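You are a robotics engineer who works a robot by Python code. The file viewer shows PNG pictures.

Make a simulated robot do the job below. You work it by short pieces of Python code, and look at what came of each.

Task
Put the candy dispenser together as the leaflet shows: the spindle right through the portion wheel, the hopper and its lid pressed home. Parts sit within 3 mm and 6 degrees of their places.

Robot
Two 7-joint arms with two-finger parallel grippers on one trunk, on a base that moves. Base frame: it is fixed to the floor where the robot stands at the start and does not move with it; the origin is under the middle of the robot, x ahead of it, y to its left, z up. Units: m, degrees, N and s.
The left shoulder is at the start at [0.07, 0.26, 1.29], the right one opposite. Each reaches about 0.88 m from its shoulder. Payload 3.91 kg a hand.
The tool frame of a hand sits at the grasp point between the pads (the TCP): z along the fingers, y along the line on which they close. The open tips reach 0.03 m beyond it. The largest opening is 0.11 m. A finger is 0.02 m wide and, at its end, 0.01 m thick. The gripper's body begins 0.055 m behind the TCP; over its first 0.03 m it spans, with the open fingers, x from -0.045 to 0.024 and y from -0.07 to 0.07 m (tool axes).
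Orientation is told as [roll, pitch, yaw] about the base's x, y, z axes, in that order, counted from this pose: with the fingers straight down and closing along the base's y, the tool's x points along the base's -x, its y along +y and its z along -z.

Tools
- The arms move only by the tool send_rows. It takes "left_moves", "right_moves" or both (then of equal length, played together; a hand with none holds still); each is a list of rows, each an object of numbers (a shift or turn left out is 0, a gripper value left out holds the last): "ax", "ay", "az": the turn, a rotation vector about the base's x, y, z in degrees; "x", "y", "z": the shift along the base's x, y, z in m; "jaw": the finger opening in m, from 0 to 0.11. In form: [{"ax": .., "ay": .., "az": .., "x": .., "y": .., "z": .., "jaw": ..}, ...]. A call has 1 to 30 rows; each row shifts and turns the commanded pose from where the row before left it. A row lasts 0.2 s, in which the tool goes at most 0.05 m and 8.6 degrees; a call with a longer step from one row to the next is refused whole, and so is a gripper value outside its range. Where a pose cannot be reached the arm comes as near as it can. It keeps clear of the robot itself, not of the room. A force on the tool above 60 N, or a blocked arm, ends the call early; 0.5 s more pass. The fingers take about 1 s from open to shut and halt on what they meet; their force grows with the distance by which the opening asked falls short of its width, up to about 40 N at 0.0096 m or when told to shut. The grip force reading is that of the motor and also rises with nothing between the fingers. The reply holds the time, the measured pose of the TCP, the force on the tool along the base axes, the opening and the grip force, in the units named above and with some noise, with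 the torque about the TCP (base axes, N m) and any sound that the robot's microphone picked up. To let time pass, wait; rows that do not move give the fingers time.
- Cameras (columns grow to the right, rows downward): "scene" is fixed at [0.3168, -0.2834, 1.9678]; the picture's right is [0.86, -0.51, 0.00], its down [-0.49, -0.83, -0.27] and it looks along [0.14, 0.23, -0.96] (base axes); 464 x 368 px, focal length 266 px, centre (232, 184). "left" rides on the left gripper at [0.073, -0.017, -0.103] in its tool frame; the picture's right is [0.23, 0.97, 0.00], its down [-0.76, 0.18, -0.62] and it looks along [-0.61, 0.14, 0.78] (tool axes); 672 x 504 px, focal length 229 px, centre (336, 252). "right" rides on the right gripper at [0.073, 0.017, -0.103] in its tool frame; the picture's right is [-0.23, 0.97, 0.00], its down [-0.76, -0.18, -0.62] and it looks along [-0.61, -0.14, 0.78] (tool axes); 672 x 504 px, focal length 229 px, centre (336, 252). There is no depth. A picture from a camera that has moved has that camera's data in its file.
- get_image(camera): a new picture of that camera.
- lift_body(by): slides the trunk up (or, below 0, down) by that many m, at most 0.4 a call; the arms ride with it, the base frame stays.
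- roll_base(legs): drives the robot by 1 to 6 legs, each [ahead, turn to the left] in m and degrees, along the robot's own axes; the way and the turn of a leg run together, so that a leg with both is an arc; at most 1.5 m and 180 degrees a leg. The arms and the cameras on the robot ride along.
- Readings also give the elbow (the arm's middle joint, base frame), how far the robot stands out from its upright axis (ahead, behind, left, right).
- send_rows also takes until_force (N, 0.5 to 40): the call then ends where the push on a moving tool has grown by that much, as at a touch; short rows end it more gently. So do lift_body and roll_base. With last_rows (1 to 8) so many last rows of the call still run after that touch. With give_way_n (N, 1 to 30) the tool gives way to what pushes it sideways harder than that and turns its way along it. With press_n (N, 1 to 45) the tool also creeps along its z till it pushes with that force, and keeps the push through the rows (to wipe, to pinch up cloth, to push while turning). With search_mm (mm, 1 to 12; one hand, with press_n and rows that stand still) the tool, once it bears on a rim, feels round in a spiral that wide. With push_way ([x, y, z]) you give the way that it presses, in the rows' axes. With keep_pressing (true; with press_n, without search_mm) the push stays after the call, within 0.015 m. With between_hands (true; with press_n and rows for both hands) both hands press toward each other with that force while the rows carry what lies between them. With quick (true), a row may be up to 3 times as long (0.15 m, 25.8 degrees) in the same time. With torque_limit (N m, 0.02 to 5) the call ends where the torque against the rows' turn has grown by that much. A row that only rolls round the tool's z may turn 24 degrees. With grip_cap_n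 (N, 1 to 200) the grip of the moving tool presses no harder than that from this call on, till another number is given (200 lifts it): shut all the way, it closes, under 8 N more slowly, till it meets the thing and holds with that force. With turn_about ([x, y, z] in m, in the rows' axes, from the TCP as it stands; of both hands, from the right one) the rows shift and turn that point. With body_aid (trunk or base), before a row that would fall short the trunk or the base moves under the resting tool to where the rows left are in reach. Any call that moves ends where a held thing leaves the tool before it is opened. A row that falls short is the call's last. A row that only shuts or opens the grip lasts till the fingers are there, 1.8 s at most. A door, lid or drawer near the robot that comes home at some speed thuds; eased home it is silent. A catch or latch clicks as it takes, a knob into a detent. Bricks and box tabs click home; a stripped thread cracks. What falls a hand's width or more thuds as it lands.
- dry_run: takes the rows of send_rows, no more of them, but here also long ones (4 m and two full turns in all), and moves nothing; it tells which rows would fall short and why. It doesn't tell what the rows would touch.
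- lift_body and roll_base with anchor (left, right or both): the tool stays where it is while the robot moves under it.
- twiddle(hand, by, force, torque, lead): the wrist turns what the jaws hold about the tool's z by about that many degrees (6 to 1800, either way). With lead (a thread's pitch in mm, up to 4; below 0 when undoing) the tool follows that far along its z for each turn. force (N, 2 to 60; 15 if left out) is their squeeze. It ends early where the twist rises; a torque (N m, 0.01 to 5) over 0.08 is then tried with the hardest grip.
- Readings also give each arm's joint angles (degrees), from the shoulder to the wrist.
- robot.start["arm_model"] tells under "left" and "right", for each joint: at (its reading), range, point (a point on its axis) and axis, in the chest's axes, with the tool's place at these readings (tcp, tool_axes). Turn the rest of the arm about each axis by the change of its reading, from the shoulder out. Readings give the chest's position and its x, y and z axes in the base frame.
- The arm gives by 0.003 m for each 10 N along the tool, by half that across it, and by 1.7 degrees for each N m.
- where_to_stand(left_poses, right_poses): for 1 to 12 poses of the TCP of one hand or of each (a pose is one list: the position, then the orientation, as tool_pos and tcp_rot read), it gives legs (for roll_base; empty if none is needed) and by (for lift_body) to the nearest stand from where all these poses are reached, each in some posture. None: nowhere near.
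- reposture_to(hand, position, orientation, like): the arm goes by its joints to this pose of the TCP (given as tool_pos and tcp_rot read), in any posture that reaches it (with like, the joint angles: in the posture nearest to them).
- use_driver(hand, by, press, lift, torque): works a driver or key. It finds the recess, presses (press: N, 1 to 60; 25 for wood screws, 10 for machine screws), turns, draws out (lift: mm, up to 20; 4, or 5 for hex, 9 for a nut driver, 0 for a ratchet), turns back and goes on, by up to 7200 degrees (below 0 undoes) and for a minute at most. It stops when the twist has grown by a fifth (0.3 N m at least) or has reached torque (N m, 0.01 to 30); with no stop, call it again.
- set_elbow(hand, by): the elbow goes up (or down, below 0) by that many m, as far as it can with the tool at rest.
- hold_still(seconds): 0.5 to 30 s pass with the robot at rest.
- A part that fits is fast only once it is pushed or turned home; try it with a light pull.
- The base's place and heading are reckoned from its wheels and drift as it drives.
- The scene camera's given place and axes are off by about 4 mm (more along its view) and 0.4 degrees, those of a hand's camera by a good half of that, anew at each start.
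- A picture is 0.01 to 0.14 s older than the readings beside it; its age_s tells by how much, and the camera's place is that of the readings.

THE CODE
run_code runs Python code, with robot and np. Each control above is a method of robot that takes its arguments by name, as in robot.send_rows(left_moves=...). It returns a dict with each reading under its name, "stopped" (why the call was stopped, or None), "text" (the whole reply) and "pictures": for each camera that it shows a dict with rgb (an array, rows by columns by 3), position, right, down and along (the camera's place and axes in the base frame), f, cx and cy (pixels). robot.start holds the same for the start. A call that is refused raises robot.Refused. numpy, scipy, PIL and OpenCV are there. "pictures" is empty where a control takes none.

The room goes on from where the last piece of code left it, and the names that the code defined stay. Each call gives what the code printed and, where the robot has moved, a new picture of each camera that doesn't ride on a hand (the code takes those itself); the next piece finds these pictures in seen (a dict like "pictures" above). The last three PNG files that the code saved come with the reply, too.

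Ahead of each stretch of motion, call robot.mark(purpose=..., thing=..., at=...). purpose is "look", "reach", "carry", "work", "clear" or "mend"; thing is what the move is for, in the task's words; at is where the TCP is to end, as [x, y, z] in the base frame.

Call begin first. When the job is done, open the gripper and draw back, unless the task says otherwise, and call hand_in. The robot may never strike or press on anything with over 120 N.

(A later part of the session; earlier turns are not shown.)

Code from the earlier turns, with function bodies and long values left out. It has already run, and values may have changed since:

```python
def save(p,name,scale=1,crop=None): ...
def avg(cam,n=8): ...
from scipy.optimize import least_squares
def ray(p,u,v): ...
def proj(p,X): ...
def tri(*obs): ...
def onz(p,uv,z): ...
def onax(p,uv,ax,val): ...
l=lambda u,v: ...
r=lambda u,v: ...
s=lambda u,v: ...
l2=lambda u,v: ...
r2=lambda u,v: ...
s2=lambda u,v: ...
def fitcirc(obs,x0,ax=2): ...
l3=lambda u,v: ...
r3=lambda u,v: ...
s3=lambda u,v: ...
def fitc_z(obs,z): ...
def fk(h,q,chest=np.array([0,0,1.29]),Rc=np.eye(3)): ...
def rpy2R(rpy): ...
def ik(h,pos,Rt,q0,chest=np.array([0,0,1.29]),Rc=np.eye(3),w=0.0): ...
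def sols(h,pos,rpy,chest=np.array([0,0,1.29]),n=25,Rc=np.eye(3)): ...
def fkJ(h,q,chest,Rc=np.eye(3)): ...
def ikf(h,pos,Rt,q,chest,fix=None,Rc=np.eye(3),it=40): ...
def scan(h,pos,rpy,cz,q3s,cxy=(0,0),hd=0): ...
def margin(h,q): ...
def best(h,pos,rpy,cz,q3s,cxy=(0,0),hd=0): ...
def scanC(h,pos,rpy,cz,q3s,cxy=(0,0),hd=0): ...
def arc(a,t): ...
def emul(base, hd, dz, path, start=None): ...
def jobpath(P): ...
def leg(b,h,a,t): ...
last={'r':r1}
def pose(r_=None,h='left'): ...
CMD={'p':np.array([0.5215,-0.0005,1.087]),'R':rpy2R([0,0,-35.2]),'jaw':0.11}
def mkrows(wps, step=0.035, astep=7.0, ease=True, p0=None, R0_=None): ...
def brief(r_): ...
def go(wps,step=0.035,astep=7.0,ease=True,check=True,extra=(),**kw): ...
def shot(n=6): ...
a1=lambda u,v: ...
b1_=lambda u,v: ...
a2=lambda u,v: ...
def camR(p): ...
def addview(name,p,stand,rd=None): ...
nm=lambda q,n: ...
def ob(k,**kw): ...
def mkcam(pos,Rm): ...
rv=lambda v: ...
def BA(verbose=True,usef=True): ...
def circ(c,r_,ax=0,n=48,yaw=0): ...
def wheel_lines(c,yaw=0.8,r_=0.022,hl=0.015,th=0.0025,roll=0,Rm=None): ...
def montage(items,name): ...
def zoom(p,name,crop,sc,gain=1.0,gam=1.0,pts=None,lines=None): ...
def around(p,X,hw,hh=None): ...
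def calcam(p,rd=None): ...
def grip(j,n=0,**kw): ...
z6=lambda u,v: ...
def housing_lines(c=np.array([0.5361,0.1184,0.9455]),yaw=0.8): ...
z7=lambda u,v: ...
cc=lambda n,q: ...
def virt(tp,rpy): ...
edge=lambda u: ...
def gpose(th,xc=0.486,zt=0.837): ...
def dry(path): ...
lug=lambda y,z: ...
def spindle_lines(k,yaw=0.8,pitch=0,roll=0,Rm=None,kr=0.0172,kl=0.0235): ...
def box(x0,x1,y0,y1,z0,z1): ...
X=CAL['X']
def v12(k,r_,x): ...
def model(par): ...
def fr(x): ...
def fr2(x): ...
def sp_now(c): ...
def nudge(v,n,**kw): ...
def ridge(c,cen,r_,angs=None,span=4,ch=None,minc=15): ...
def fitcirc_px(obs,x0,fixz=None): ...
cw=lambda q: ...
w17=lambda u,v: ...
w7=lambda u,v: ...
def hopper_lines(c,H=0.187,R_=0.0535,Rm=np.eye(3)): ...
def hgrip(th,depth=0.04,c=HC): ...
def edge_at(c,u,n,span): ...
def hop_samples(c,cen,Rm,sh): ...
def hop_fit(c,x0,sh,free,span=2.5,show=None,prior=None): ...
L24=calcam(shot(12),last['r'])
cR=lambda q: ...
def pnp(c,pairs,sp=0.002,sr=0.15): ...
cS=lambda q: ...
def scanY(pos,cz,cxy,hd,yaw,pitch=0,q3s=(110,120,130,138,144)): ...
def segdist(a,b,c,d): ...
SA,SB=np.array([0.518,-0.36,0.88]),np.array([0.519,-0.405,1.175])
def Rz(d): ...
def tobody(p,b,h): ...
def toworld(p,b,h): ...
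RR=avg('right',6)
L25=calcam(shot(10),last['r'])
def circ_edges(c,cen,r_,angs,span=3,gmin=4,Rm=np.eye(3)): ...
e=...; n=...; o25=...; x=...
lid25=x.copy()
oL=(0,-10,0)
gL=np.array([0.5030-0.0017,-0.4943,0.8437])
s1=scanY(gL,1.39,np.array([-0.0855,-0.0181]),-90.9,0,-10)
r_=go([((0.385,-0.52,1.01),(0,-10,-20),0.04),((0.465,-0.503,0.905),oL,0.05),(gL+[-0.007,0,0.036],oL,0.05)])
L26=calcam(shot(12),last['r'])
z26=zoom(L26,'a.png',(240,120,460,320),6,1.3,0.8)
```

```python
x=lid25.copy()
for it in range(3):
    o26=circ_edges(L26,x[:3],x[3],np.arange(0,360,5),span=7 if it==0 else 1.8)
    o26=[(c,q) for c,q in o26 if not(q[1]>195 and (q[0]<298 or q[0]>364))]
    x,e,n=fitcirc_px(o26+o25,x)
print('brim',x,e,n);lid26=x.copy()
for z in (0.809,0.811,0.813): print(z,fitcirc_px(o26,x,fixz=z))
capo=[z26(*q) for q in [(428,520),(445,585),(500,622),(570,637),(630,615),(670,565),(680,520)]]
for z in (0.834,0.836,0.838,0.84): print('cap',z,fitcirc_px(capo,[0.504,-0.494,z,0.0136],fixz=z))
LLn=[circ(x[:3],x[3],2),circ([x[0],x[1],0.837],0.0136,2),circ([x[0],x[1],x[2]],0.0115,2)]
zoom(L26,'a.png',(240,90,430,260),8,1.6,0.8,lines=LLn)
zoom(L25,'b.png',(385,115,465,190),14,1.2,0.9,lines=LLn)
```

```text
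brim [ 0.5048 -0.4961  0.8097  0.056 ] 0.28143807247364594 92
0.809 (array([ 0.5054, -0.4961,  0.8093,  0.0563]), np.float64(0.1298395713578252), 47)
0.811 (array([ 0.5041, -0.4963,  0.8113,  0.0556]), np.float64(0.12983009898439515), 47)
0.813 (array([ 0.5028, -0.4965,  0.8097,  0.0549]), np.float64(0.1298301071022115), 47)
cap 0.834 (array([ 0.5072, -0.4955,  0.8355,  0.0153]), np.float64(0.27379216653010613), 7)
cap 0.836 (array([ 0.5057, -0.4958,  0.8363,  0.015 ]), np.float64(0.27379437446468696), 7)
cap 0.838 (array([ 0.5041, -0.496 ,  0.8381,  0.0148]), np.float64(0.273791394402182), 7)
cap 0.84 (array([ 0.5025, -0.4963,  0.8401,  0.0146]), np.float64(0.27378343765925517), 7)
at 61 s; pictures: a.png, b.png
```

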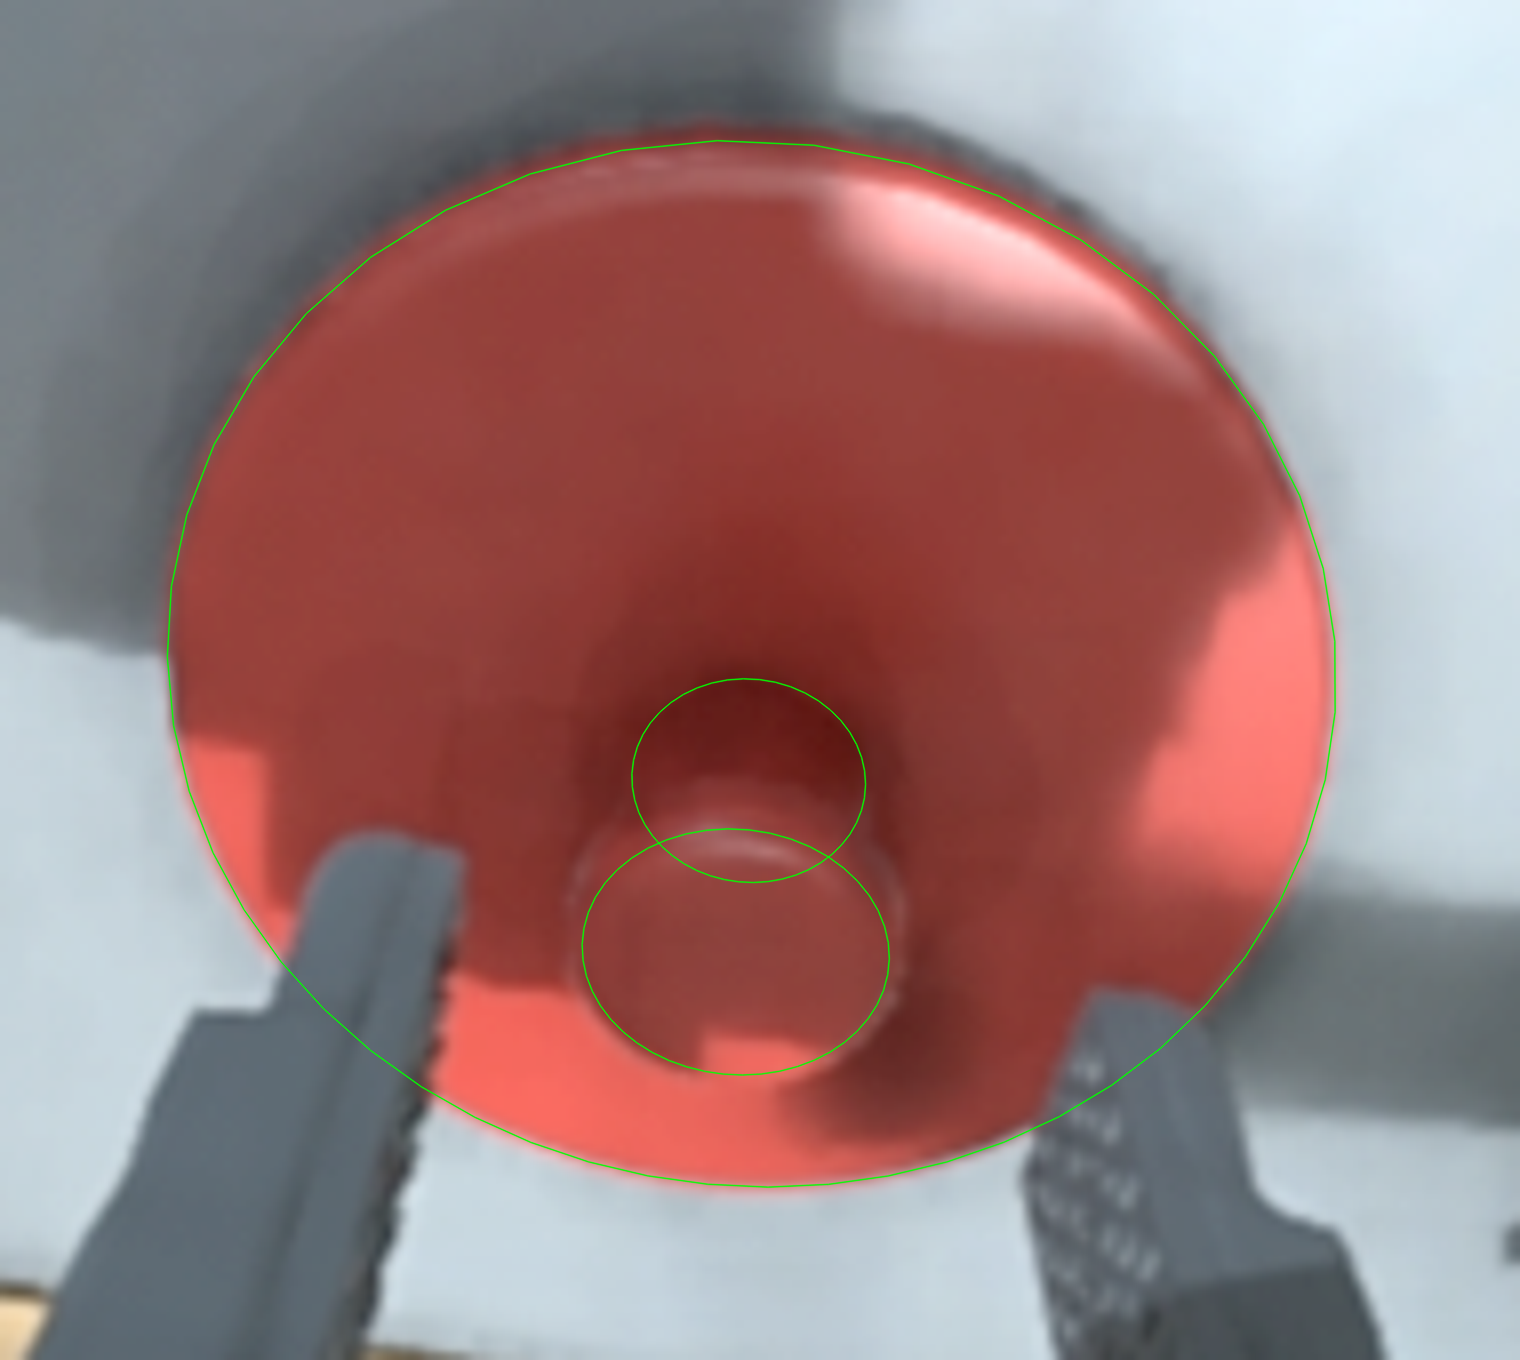

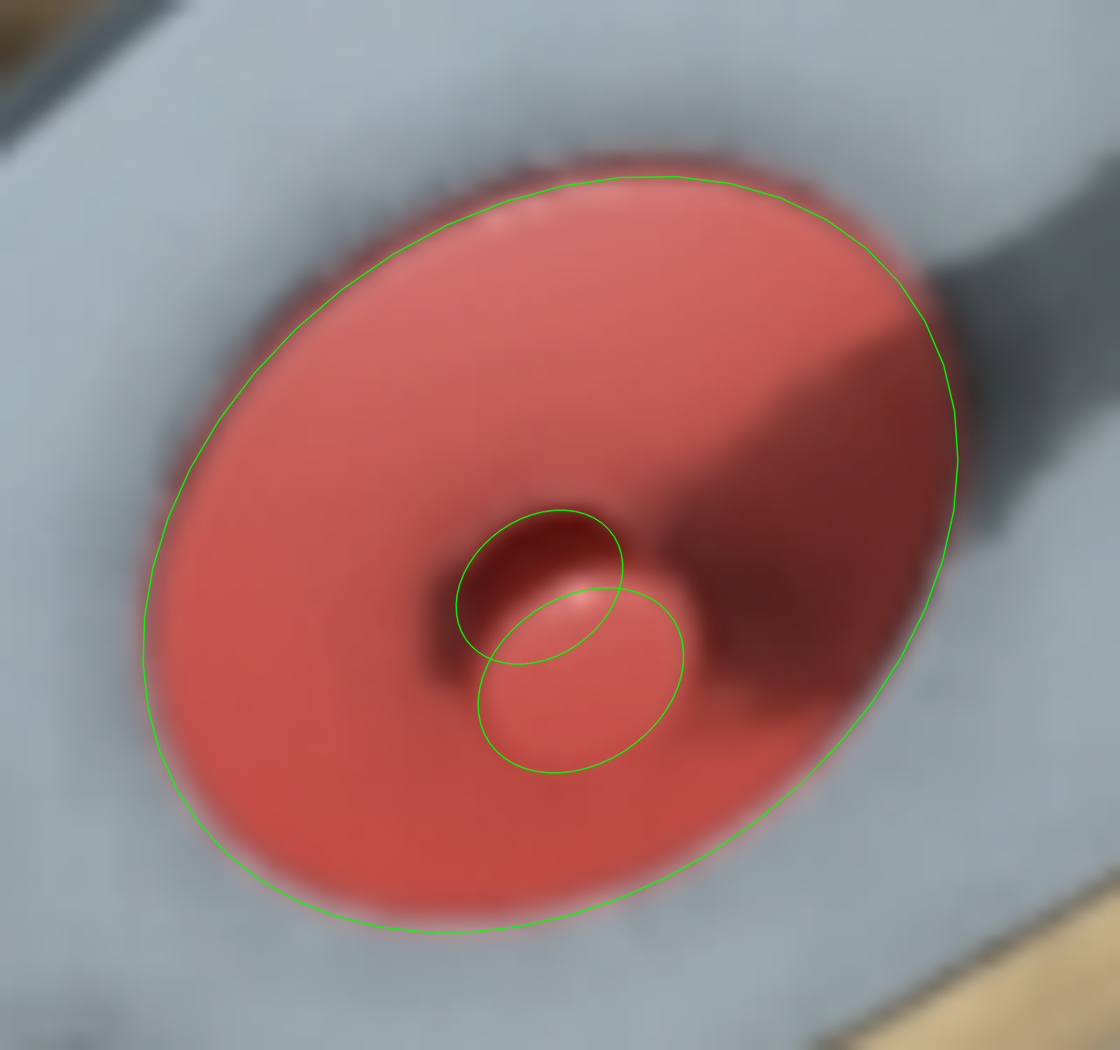

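```python
CMD['p']=np.array([0.4960,-0.4942,0.8793]);CMD['R']=rpy2R([0.05,-10.15,0])
r_=go([((0.5025,-0.4961,0.8445),oL,0.042)],step=0.01,until_force=4)
L27=calcam(shot(8),last['r'])
if not r_['stopped']: grip(0.0)
L28=calcam(shot(10),last['r'])
LLn=[circ([0.5042,-0.4961,0.8108],0.0557,2),circ([0.5042,-0.4961,0.837],0.015,2)]
montage([(L27,(225,95,465,305),3,1.6,0.8,LLn),(L28,(225,95,465,305),3,1.6,0.8,LLn)],'a.png')
```

```text
stopped: None | t 63.1 pos [0.5027, -0.4969, 0.8451] rot [-0.3, -9.9, 0.0] F [-0.2, -0.6, 0.0] T [0.01, -0.02, 0.01] w 0.0418 gf 0.1
   q [69.1, 13.2, 124.9, 57.7, 44.8, -0.3, -75.3] elbow [0.2775, -0.4251, 1.2426] chest [-0.0852, -0.016, 1.3897]
   >> left joints allow a turn about the tool's z of: [360.0, -260.0]
tool [ 0.5023 -0.4975  0.8455] [-0.2869 -9.9465  0.0143]
stopped: None | t 64.6 pos [0.5024, -0.4969, 0.845] rot [-0.3, -9.9, 0.0] F [-0.1, -0.1, 0.7] T [-0.02, -0.02, -0.02] w 0.0278 gf 40.2
   q [69.1, 13.2, 124.8, 57.7, 44.8, -0.3, -75.3] elbow [0.2775, -0.4251, 1.2426] chest [-0.0851, -0.016, 1.3897]
   >> left joints allow a turn about the tool's z of: [360.0, -260.0]
tool [ 0.502  -0.4975  0.8454] [-0.2774 -9.9404  0.0044]
at 65 s; pictures: scene, a.png
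```

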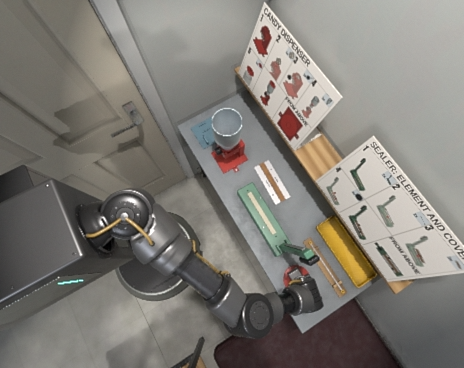

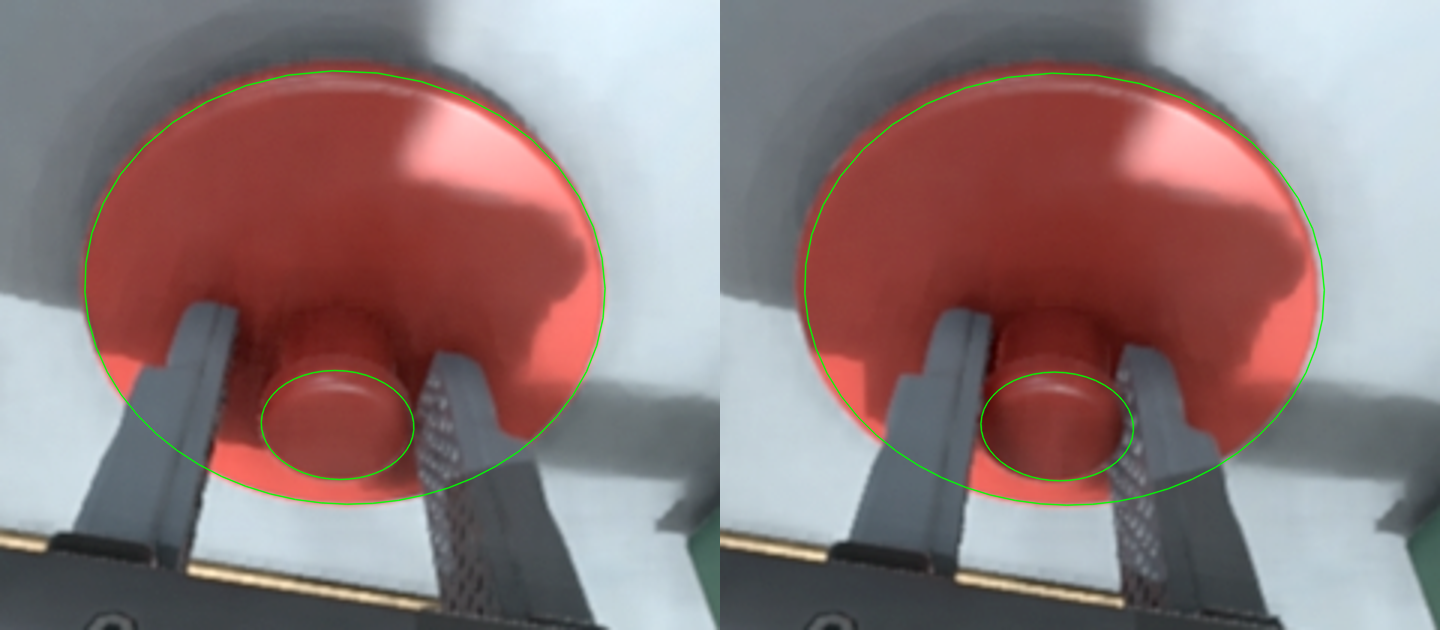

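```python
B2=np.array([-0.0855,-0.0181]);H2=-90.9
CMD['p']=np.array([0.5023,-0.4972,0.8452]);CMD['R']=rpy2R([-0.28,-9.94,0])
RIM=np.array([0.5354,0.1182,1.1335])
for t in (45,50,55):
  b3,h3=leg(B2,H2,-0.06,t)
  for carry in ([0.31,-0.47,1.205],[0.33,-0.45,1.205],[0.29,-0.49,1.205]):
    pb=tobody(carry,B2,H2)
    P=np.array([toworld(pb,*leg(B2,H2,-0.06*s_,t*s_)) for s_ in np.linspace(0.01,1,60)])
    d=np.linalg.norm(P[:,:2]-np.clip(P[:,:2],[0.497,-0.425],[0.54,-0.378]),axis=1).min()-0.056
    out=[]
    for yaw in (0,-30,-50):
        o=(0,-10,yaw);e=lambda p:toworld(tobody(p,b3,h3),B2,H2)
        txt=dry([((0.49,-0.50,0.875),oL),((0.385,-0.515,1.0),(0,-10,yaw/2)),(carry,o),(e(RIM+[0,0,0.06]),o),(e(RIM+[0,0,0.03]),o),(e(RIM+[0,0,0.1]),o)])
        out.append('ok' if 'every' in txt else txt[28:85])
    print(t,carry,'end',P[-1].round(3),'clear',round(d,3),out)
```

```text
45 [0.31, -0.47, 1.205] end [ 0.492 -0.004  1.205] clear 0.041 ["row 3 (row 3: the arm would meet the robot's body; short ", "row 3 (row 3: the arm would meet the robot's body; short ", 'ok']
45 [0.33, -0.45, 1.205] end [0.492 0.025 1.205] clear 0.04 ['ok', 'ok', 'ok']
45 [0.29, -0.49, 1.205] end [ 0.492 -0.032  1.205] clear 0.041 ["row 3 (row 3: the arm would meet the robot's body; short ", "row 3 (row 3: the arm would meet the robot's body; short ", "row 3 (row 3: the arm would meet the robot's body; short "]
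50 [0.31, -0.47, 1.205] end [0.491 0.047 1.205] clear 0.04 ["row 3 (row 3: the arm would meet the robot's body; short ", "row 3 (row 3: the arm would meet the robot's body; short ", 'ok']
50 [0.33, -0.45, 1.205] end [0.489 0.076 1.205] clear 0.039 ['ok', 'ok', 'ok']
50 [0.29, -0.49, 1.205] end [0.494 0.019 1.205] clear 0.04 ["row 3 (row 3: the arm would meet the robot's body; short ", "row 3 (row 3: the arm would meet the robot's body; short ", "row 3 (row 3: the arm would meet the robot's body; short "]
55 [0.31, -0.47, 1.205] end [0.486 0.098 1.205] clear 0.039 ["row 3 (row 3: the arm would meet the robot's body; short ", "row 3 (row 3: the arm would meet the robot's body; short ", 'ok']
55 [0.33, -0.45, 1.205] end [0.481 0.126 1.205] clear 0.038 ['ok', 'ok', 'ok']
55 [0.29, -0.49, 1.205] end [0.491 0.07  1.205] clear 0.039 ["row 3 (row 3: the arm would meet the robot's body; short ", "row 3 (row 3: the arm would meet the robot's body; short ", "row 3 (row 3: the arm would meet the robot's body; short "]
at 65 s; pictures: scene
```

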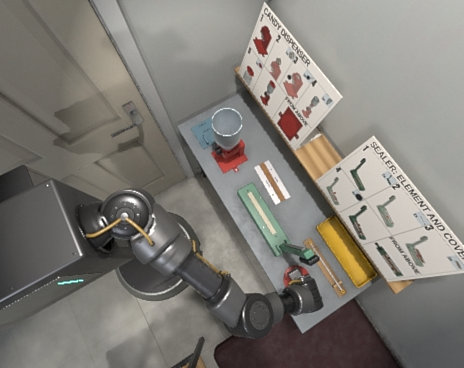

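```python
robot.mark(purpose='carry',thing='hopper lid',at=[0.5337,0.1182,1.17])
r_=go([((0.492,-0.499,0.872),None,None),((0.385,-0.513,0.99),(0,-10,-15),None),((0.33,-0.45,1.205),(0,-10,-45),None)],step=0.035)
if r_ is not None and not r_['stopped'] and r_['left_width']>0.02:
    L29=calcam(shot(6),last['r']);zoom(L29,'a.png',(0,0,672,400),2,1.3,0.8)
```

```text
stopped: None | t 67.7 pos [0.331, -0.4504, 1.2045] rot [-0.2, -10.0, -44.8] F [-0.4, 1.1, -0.8] T [0.04, 0.01, -0.02] w 0.0278 gf 40.6
   q [113.3, -19.4, 103.3, 127.5, 67.8, 5.4, -152.4] elbow [0.0724, -0.4293, 1.5263] chest [-0.0849, -0.0161, 1.388]
   >> left joints allow a turn about the tool's z of: [20.0, -320.0]
tool [ 0.3312 -0.4502  1.2047] [ -0.1761  -9.9309 -44.7778]
at 68 s; pictures: scene, a.png
```

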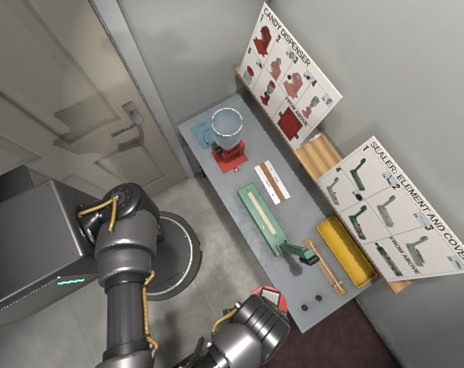

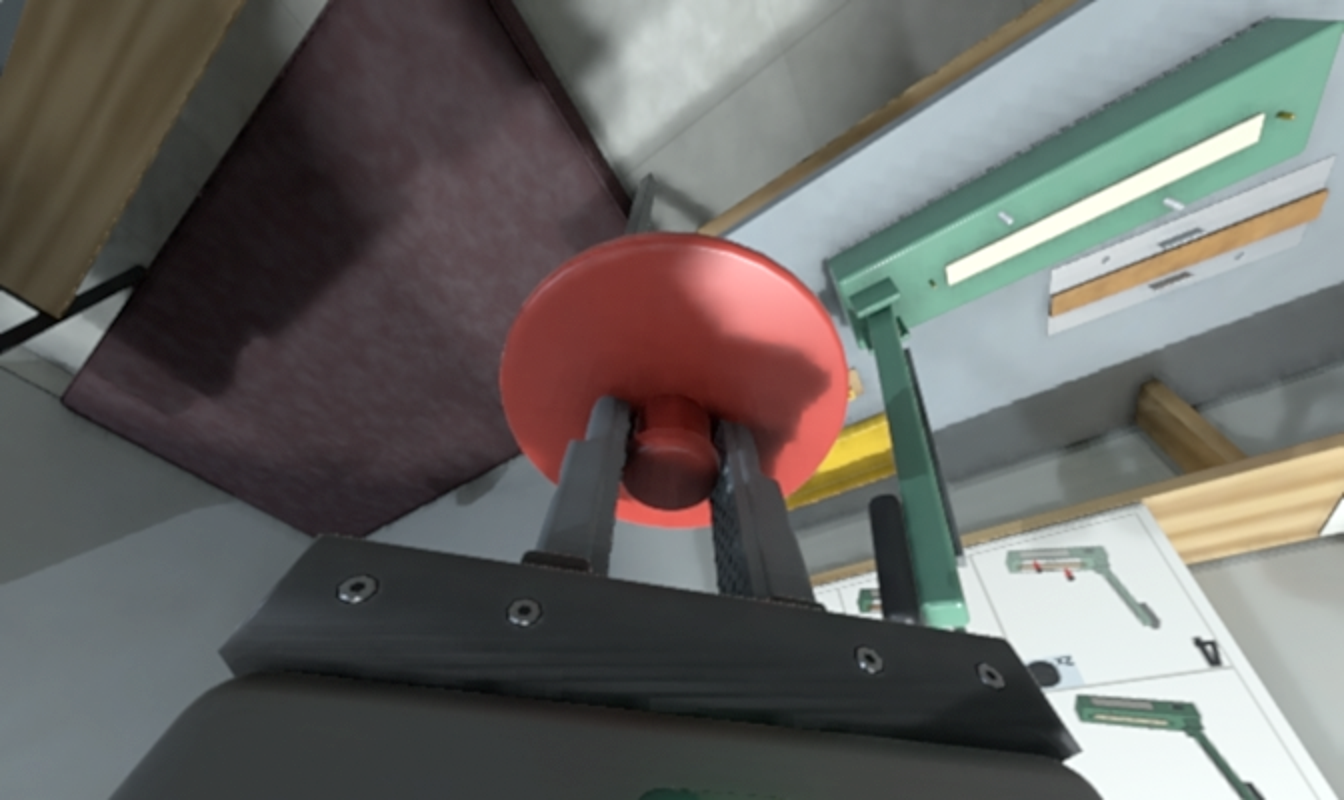

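```python
r_=robot.roll_base(legs=[[-0.06,45]]);last['r']=r_;brief(r_);print(r_['robot x, y, heading'])
CMD['p'],CMD['R']=pose(r_)
L30=calcam(shot(12),last['r'])
z30=zoom(L30,'a.png',(230,40,620,330),4,1.3,0.8,lines=[circ(RIM,0.054,2)],pts=[X[k_] for k_ in ('plateFR','plateFL','trayFR','trayFL','trayBL','screwR','botFR','topFR')])
```

```text
stopped: None | t 70.4 pos [0.4948, 0.0352, 1.2036] rot [0.1, -9.9, 1.0] F [0.6, -0.9, -0.3] T [0.0, -0.04, 0.02] w 0.0278 gf 39.9
   q [113.2, -19.5, 103.2, 127.4, 67.8, 5.4, -152.2] elbow [0.2987, -0.135, 1.527] chest [-0.1065, 0.0362, 1.3891]
[-0.1042, 0.0382, -45.1]
tool [0.4947 0.0348 1.2049] [ 0.1178 -9.9289  1.0779]
at 70 s; pictures: scene, a.png
```

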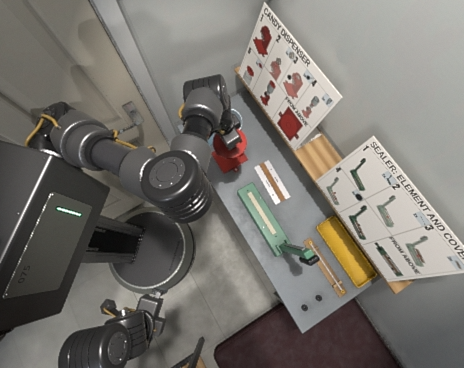

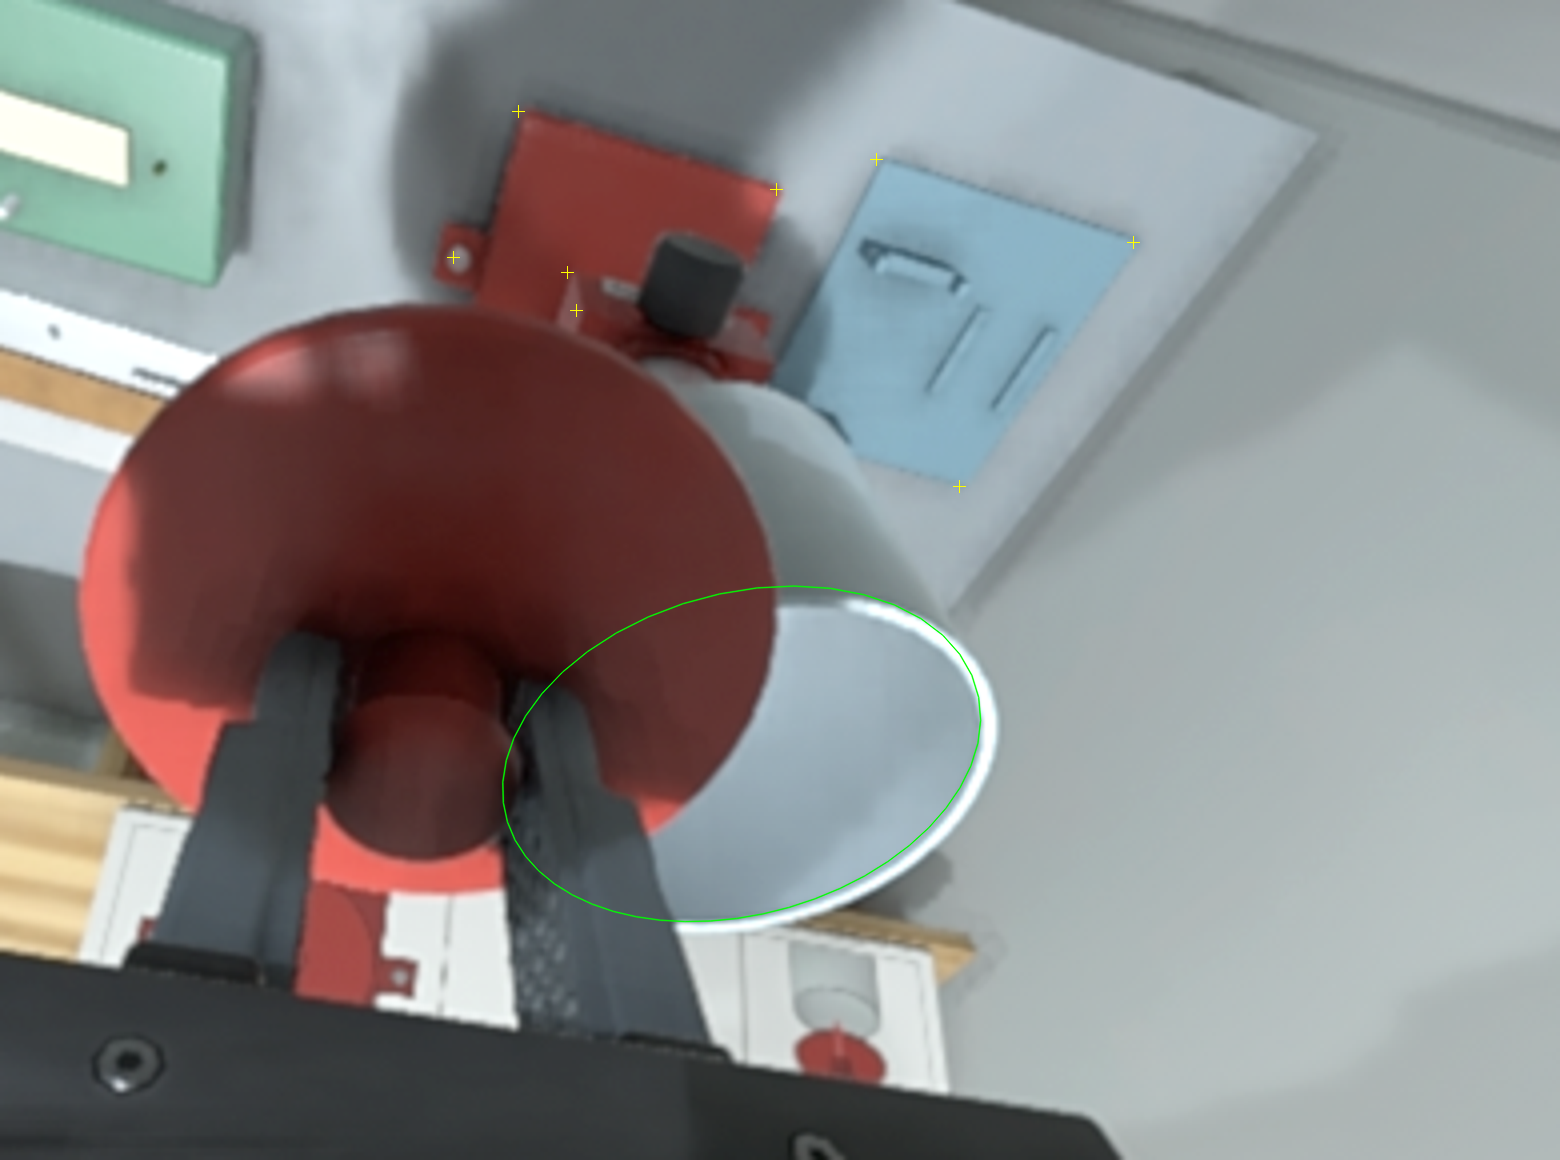

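```python
def fit_rim(o,x0,r_=None,z=None):
    def f(y):
        cen=np.array([y[0],y[1],y[2] if z is None else z]);R_=y[3] if r_ is None else r_;out=[]
        for c,uv in o:
            d=onz(c,uv,cen[2])-cen;Q=cen+d/np.linalg.norm(d)*R_;t=proj(c,Q+np.cross([0,0,1],d)*0.01)[0]-proj(c,Q)[0];n=np.array([-t[1],t[0]])/np.linalg.norm(t)
            out.append((proj(c,Q)[0]-uv)@n)
        return np.r_[out,(y-x0)*1e-1]
    s_=least_squares(f,x0,x_scale=1e-3,loss='soft_l1',f_scale=0.3);return s_.x,round(float(np.median(np.abs(s_.fun))),2),len(o)
x0=np.r_[RIM,0.053]
o24=ridge(L24,RIM,0.053,np.arange(0,360,3),span=5)
print('L24 z fixed',fit_rim(o24,x0,z=1.1335),'r fixed',fit_rim(o24,x0,r_=0.053))
o30=ridge(L30,RIM+[0.003,0.003,0],0.053,np.arange(0,360,3),span=5,minc=25);o30=[(c,q) for c,q in o30 if q[0]>402]
print('L30 z fixed',fit_rim(o30,x0,z=1.1335),'r fixed',fit_rim(o30,x0,r_=0.053))
# lid: brim as a short cylinder, silhouette = bottom edge near, top edge far
def lid_fit(c,x0,sh,free,span=4):
    x=np.r_[x0,sh].astype(float);sc=np.r_[[1e-3]*3,0.5,0.5,1e-3,1e-3];RM=lambda x:rv(np.radians([x[3],x[4],0]))
    A=np.radians(np.arange(0,360,4))
    def samp(x):
        Rm=RM(x);cl=Rm.T@(c['position']-x[:3]);out=[]
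        for a in A:
            nrm=np.array([np.cos(a),np.sin(a),0]);near=(cl-nrm*x[5])@nrm>0
            out.append((Rm@(nrm*x[5]+[0,0,-x[6] if near else 0])+x[:3],Rm@[-np.sin(a),np.cos(a),0]))
        return out
    im=c['rgb'].astype(float);red=im[...,0]-im[...,1];cc=dict(c);cc['rgb']=np.stack([np.clip(red/(im.sum(2)+20)*900,0,120)]*3,-1)
    for it in range(3):
        E=[]
        for i,(P,T) in enumerate(samp(x)):
            u=proj(c,P)[0];tt=proj(c,P+T*1e-3)[0]-u;n=np.array([-tt[1],tt[0]])/np.linalg.norm(tt)
            if u[1]>238 and not(312<u[0]<352): continue
            if c.get('skip') and c['skip'](u): continue
            q,gm=edge_at(cc,u,n,span if it==0 else 2)
            if gm>15: E.append((i,q,n))
        xb=x.copy()
        def f(d):
            y=xb.copy();y[free]+=d*sc[free];S=samp(y);return np.r_[[(proj(c,S[i][0])[0]-q)@n for i,q,n in E],0.1*d]
        s_=least_squares(f,np.zeros(len(free)),loss='soft_l1',f_scale=0.25);x[free]+=s_.x*sc[free]
    print(len(E),round(float(np.median(np.abs(s_.fun))),2),'lid',x[:3],'rel tcp',x[:3]-c['tp'],'tool frame',c['tR'].T@(x[:3]-c['tp']),'tilt',x[3:5],'shape',x[5:]);return x
la=lid_fit(L27,[0.5042,-0.4961,0.8115,0,0],[0.056,0.003],[0,1,5])
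lb=lid_fit(L28,la[:5],la[5:],[0,1,2,3,4])
lt=L28['tR'].T@(lb[:3]-L28['tp'])
lc=lid_fit(L29,[*(L29['tp']+L29['tR']@lt),0,0],la[5:],[0,1,2,3,4])
L30['skip']=lambda u:(345<u[0]<400 and u[1]<140)
ld=lid_fit(L30,[*(L30['tp']+L30['tR']@lt),0,0],la[5:],[0,1,2,3,4])
```

```text
L24 z fixed (array([0.5381, 0.1192, 1.1335, 0.0544]), 0.05, 45) r fixed (array([0.5355, 0.1173, 1.137 , 0.053 ]), 0.05, 45)
L30 z fixed (array([0.5377, 0.1226, 1.1335, 0.0538]), 0.06, 57) r fixed (array([0.5357, 0.121 , 1.1359, 0.053 ]), 0.06, 57)
66 0.2 lid [ 0.5039 -0.4966  0.8115] rel tcp [ 0.0015  0.0009 -0.034 ] tool frame [0.0044 0.0011 0.0337] tilt [0. 0.] shape [0.0562 0.003 ]
68 0.1 lid [ 0.504  -0.4977  0.8114] rel tcp [ 0.002  -0.0002 -0.0339] tool frame [ 0.0039 -0.0001  0.0338] tilt [ 0.5012 -0.618 ] shape [0.0562 0.003 ]
67 0.2 lid [ 0.3321 -0.4518  1.1721] rel tcp [ 0.0009 -0.0016 -0.0327] tool frame [ 0.0039 -0.0004  0.0325] tilt [ 0.3079 -0.4917] shape [0.0562 0.003 ]
55 0.11 lid [0.4973 0.035  1.1708] rel tcp [ 0.0027  0.0002 -0.0341] tool frame [0.0032 0.0001 0.034 ] tilt [-1.3344 -0.8599] shape [0.0562 0.003 ]
at 70 s; pictures: none, as the robot has not moved
```

```python
L30c=pnp(L30,[(X['plateFR'],z30(523,110)),(X['plateFL'],z30(780,187)),(X['trayFR'],z30(882,157)),(X['trayFL'],z30(1137,241)),(X['trayBL'],z30(964,486)),(X['screwR'],z30(459,259)),(X['botFR'],z30(576,274))],sp=0.005,sr=0.4)
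Rr=camR(L30)@camR(L30c).T
print('rim by housing corners',L30['position']+Rr@(np.array([0.5354,0.1182,1.1348])-L30c['position']))
RIM3=np.array([0.5368,0.1217,1.1348])
CMD['p']=L30['tp'].copy();CMD['p'][2]=1.2045;CMD['R']=L30['tR']
tgt=RIM3+[-0.0022,-0.0001,0];oF=(0,-9.9,1.0)
r_=go([((tgt[0]-0.005,tgt[1]-0.012,1.202),oF,None),((tgt[0],tgt[1],1.192),None,None)],step=0.025,extra=[{}])
L31=calcam(shot(12),last['r'])
z31=zoom(L31,'a.png',(230,60,450,290),6,1.5,0.8,lines=[circ(RIM3,0.0545,2),circ(RIM3,0.052,2)])
```

```text
pnp [ 0.     -0.0049 -0.001   0.3529 -0.0897 -0.0494] res px [ 0.1  0.3  0.4  0.5 -0.2  0.3  0.2 -0.1 -0.1 -0.3 -0.3 -0.3 -0.2 -0.3] tool [0.4948 0.0303 1.2041]
rim by housing corners [0.5351 0.1223 1.1349]
stopped: None | t 71.8 pos [0.5342, 0.122, 1.1929] rot [0.1, -10.0, 1.0] F [-0.3, 0.3, -0.2] T [-0.01, 0.0, 0.02] w 0.0278 gf 40.0
   q [111.2, -4.2, 100.3, 123.6, 68.2, 3.3, -164.0] elbow [0.3791, -0.08, 1.5239] chest [-0.105, 0.0384, 1.3887]
   >> left joints allow a turn about the tool's z of: [10.0, -340.0]
tool [0.5351 0.1219 1.1935] [ 0.0921 -9.9679  1.0293]
at 72 s; pictures: scene, a.png
```

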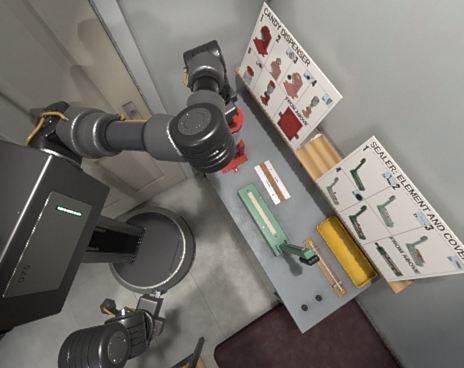

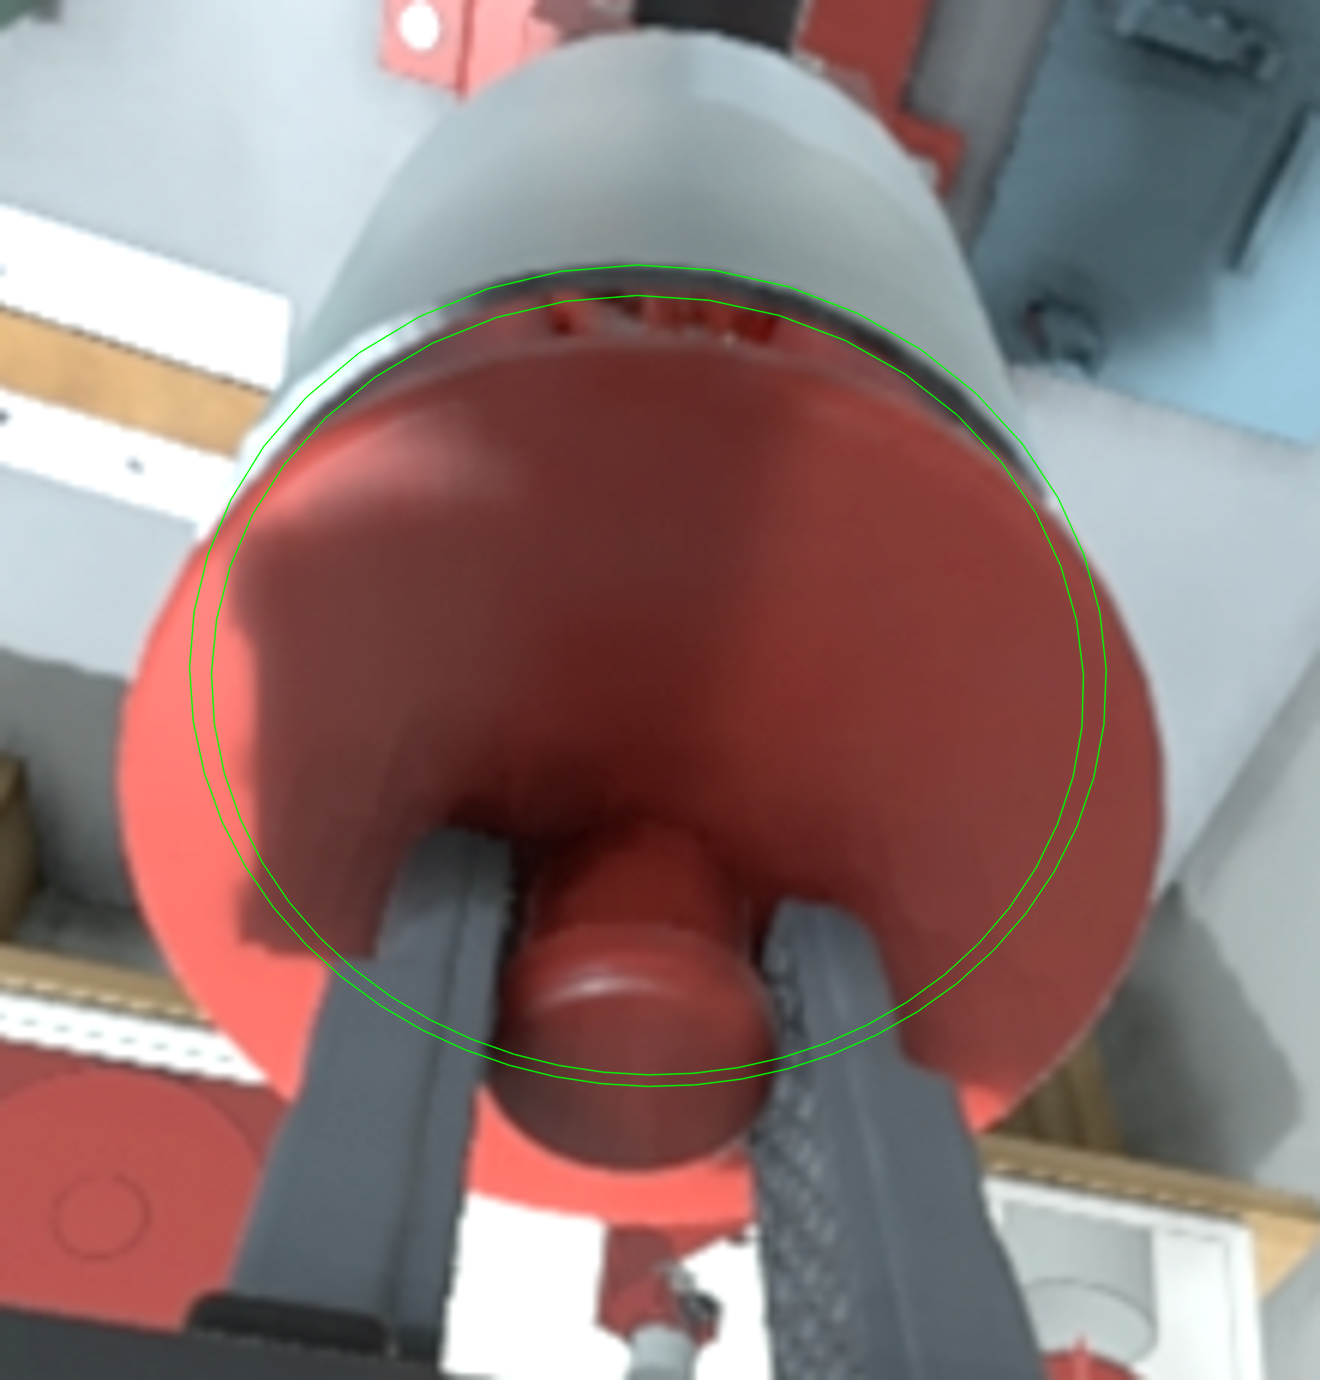

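```python
cl=L31['position']-RIM3;a0=np.degrees(np.arctan2(cl[1],cl[0]))
def hop_outline(c,cen,Ro=0.0544,hs=0.1015):
    cen=cen.copy()
    def S(cen):
        cl=c['position']-cen;a0=np.arctan2(cl[1],cl[0]);da=np.arccos(Ro/np.linalg.norm(cl[:2]));out=[]
        cp=lambda r_,z,a:(cen+[r_*np.cos(a),r_*np.sin(a),z],np.array([-np.sin(a),np.cos(a),0]))
        for a in np.radians(np.arange(-35,16,4)): out.append(('rim',)+cp(Ro,0,a0+a))
        for a in np.radians(np.arange(-40,41,5)): out.append(('sh',)+cp(Ro,-hs,a0+a))
        for sg in (-1,1):
            for z in np.arange(-0.085,-0.01,0.006): out.append(('sil%d'%sg,cp(Ro,z,a0+sg*da)[0],np.array([0,0,1.])))
        return out
    for it in range(3):
        E=[]
        for i,(t,P,T) in enumerate(S(cen)):
            u=proj(c,P)[0];tt=proj(c,P+T*1e-3)[0]-u;n=np.array([-tt[1],tt[0]])/np.linalg.norm(tt);q,gm=edge_at(c,u,n,3 if it==0 else 2)
            if gm>4: E.append((i,q,n,t))
        def f(d):
            s_=S(cen+np.r_[d*1e-3,0]);return np.array([(proj(c,s_[i][1])[0]-q)@n for i,q,n,t in E])
        r_=least_squares(f,np.zeros(2),loss='soft_l1',f_scale=0.25);cen[:2]+=r_.x*1e-3
    print(cen,{t:(sum(e[3]==t for e in E),round(float(np.median([v for e,v in zip(E,r_.fun) if e[3]==t])),2)) for t in {e[3] for e in E}});return cen
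for Ro in (0.054,0.0546): hc=hop_outline(L31,RIM3,Ro)
L31['skip']=lambda u:(u[1]<140)
le=lid_fit(L31,[*(L31['tp']+L31['tR']@lt),0,0],la[5:],[0,1,2,3,4])
le=lid_fit(L31,[*(L31['tp']+L31['tR']@lt),0.3,-0.5],la[5:],[0,1])
```

```text
[0.5364 0.1201 1.1348] {'sil1': (10, -0.17), 'rim': (13, 0.42), 'sh': (17, -0.29), 'sil-1': (12, 1.07)}
[0.5371 0.1204 1.1348] {'sil1': (12, -0.06), 'rim': (13, 0.39), 'sh': (17, -0.5), 'sil-1': (11, 0.63)}
43 0.23 lid [0.5377 0.1218 1.1604] rel tcp [ 0.0026 -0.     -0.0331] tool frame [ 0.0032 -0.0001  0.0331] tilt [-0.2567  0.6817] shape [0.0562 0.003 ]
44 0.5 lid [0.5378 0.1218 1.1595] rel tcp [ 0.0026 -0.     -0.0339] tool frame [ 0.0033 -0.0001  0.0339] tilt [ 0.3 -0.5] shape [0.0562 0.003 ]
at 72 s; pictures: none, as the robot has not moved
```

```python
p0=CMD['p']+[-0.001,-0.0009,0]
r_=go([(p0+[0,0,-0.004],None,None),(p0+[0,0,-0.024],None,None)],step=0.002,until_force=5)
L32=calcam(shot(12),last['r'])
z32=zoom(L32,'a.png',(230,40,450,290),5,1.5,0.8)
```

```text
stopped: stopped in row 13 (left hand): the force on the tool changed by as much as was asked; the commanded pose now lies on the row's line, as far along as the tool got | t 75.0 pos [0.5339, 0.1199, 1.1739] rot [-0.4, -9.9, 1.1] F [-0.6, -0.5, -1.4] T [-0.07, -0.02, -0.02] w 0.0278 gf 39.9
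   q [109.7, -3.3, 102.7, 123.6, 67.3, 0.5, -164.0] elbow [0.3877, -0.0751, 1.5122] chest [-0.1066, 0.0375, 1.391]
   >> left joints allow a turn about the tool's z of: [10.0, -340.0]
   >> heard: snap, pop
   >> stopped in row 13 (left hand): the force on the tool changed by as much as was asked; the commanded pose now lies on the row's line, as far along as the tool got
tool [0.534  0.1202 1.1743] [-0.4035 -9.8523  1.1451]
at 75 s; pictures: scene, a.png
```

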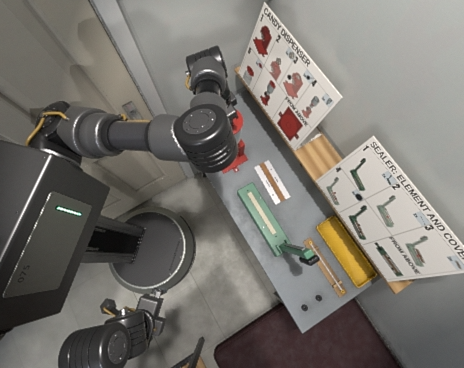

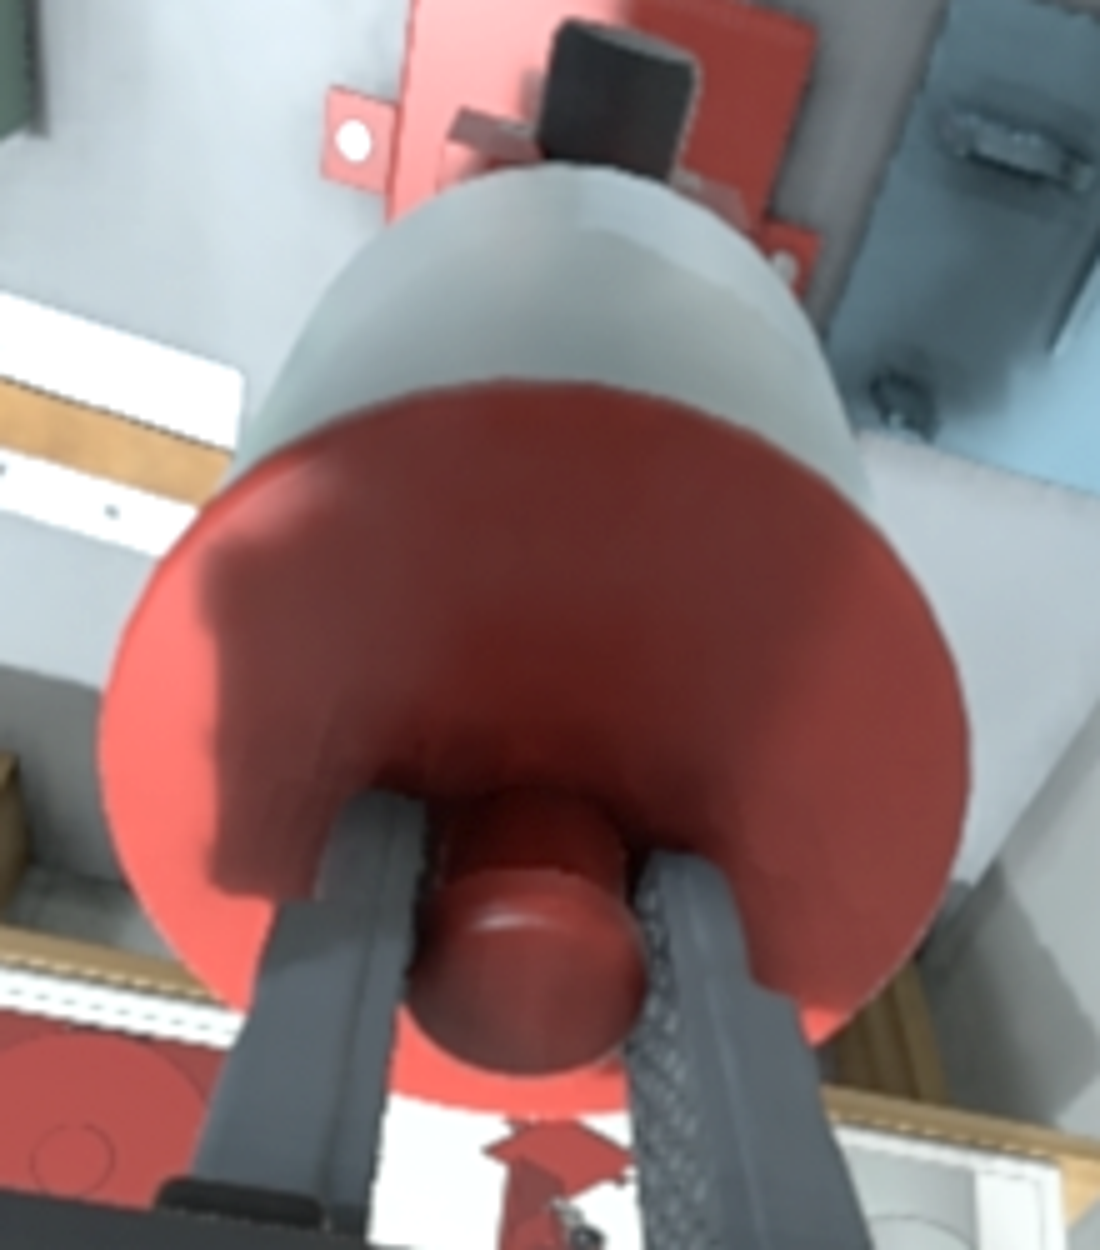

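```python
print(last['r']['text'])
robot.mark(purpose='work',thing='lid pressed home',at=[0.534,0.120,1.172])
r_=nudge([0,0,-0.007],5,still=2)
print(r_['text'])
L33=calcam(shot(12),last['r'])
L33['skip']=lambda u:False
lf=lid_fit(L33,[*(L33['tp']+L33['tR']@lt),0,0],la[5:],[0,1,2,3,4])
z33=zoom(L33,'a.png',(230,40,450,290),5,1.5,0.8)
```

```text
clock: 75.0
left_tool_pos: [0.5339, 0.1199, 1.1739]
left_tcp_rot: [-0.4, -9.9, 1.1]
left_contact_force: [-0.6, -0.5, -1.4]
left_torque: [-0.07, -0.02, -0.02]
left_width: 0.0278
left_gripper_force: 39.9
left_joint angles: [109.7, -3.3, 102.7, 123.6, 67.3, 0.5, -164.0]
left_elbow: [0.3877, -0.0751, 1.5122]
right_tool_pos: [0.0706, -0.3054, 1.2094]
right_tcp_rot: [0.0, 0.0, -45.1]
right_contact_force: [-0.1, 0.2, 0.6]
right_torque: [0.0, -0.05, -0.01]
right_width: 0.1097
right_gripper_force: 0.0
right_joint angles: [105.9, 18.1, -88.6, 134.6, -83.7, 15.1, -152.5]
right_elbow: [-0.055, -0.5098, 1.4931]
left joints allow a turn about the tool's z of: [10.0, -340.0]
trunk travel left (down, up): [-0.9, 0.04]
robot x, y, heading: [-0.1042, 0.0381, -45.1]
stands out: [0.507, 0.284, 0.561, 0.416]
chest position: [-0.1066, 0.0375, 1.391]
chest axes: [[0.7062, -0.708, -0.0001], [0.708, 0.7062, -0.0002], [0.0002, 0.0001, 1.0]]
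heard: snap, pop
stopped in row 13 (left hand): the force on the tool changed by as much as was asked; the commanded pose now lies on the row's line, as far along as the tool got
stopped: None | t 76.5 pos [0.5333, 0.1206, 1.1741] rot [-0.3, -10.3, 1.2] F [2.0, -1.1, 15.5] T [-0.19, 0.12, 0.03] w 0.0278 gf 39.9
   q [109.4, -3.3, 102.7, 123.6, 67.3, 0.0, -163.9] elbow [0.3872, -0.0758, 1.5121] chest [-0.1079, 0.0374, 1.3901]
   >> left joints allow a turn about the tool's z of: [10.0, -340.0]
clock: 76.5
left_tool_pos: [0.5333, 0.1206, 1.1741]
left_tcp_rot: [-0.3, -10.3, 1.2]
left_contact_force: [2.0, -1.1, 15.5]
left_mean force: [1.6, -1.48, 16.43]
left_torque: [-0.19, 0.12, 0.03]
left_width: 0.0278
left_gripper_force: 39.9
left_joint angles: [109.4, -3.3, 102.7, 123.6, 67.3, 0.0, -163.9]
left_elbow: [0.3872, -0.0758, 1.5121]
right_tool_pos: [0.0686, -0.3062, 1.2102]
right_tcp_rot: [0.1, 0.0, -45.1]
right_contact_force: [-0.9, 0.3, -0.4]
right_mean force: [0.3, 0.09, -0.31]
right_torque: [-0.02, 0.03, -0.01]
right_width: 0.1097
right_gripper_force: 0.1
right_joint angles: [105.8, 18.1, -88.6, 134.6, -83.7, 15.1, -152.5]
right_elbow: [-0.054, -0.5085, 1.4894]
left joints allow a turn about the tool's z of: [10.0, -340.0]
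trunk travel left (down, up): [-0.9, 0.04]
robot x, y, heading: [-0.1042, 0.0381, -45.1]
stands out: [0.507, 0.284, 0.56, 0.418]
chest position: [-0.1079, 0.0374, 1.3901]
chest axes: [[0.7062, -0.708, 0.0006], [0.708, 0.7062, 0.0015], [-0.0015, -0.0006, 1.0]]
tool [0.5335 0.1201 1.1744] [ -0.3139 -10.2741   1.1449]
62 0.21 lid [0.5361 0.1198 1.1406] rel tcp [ 0.0027 -0.0002 -0.0338] tool frame [ 0.0034 -0.0001  0.0338] tilt [-0.9676 -0.4078] shape [0.0562 0.003 ]
at 77 s; pictures: scene, a.png
```

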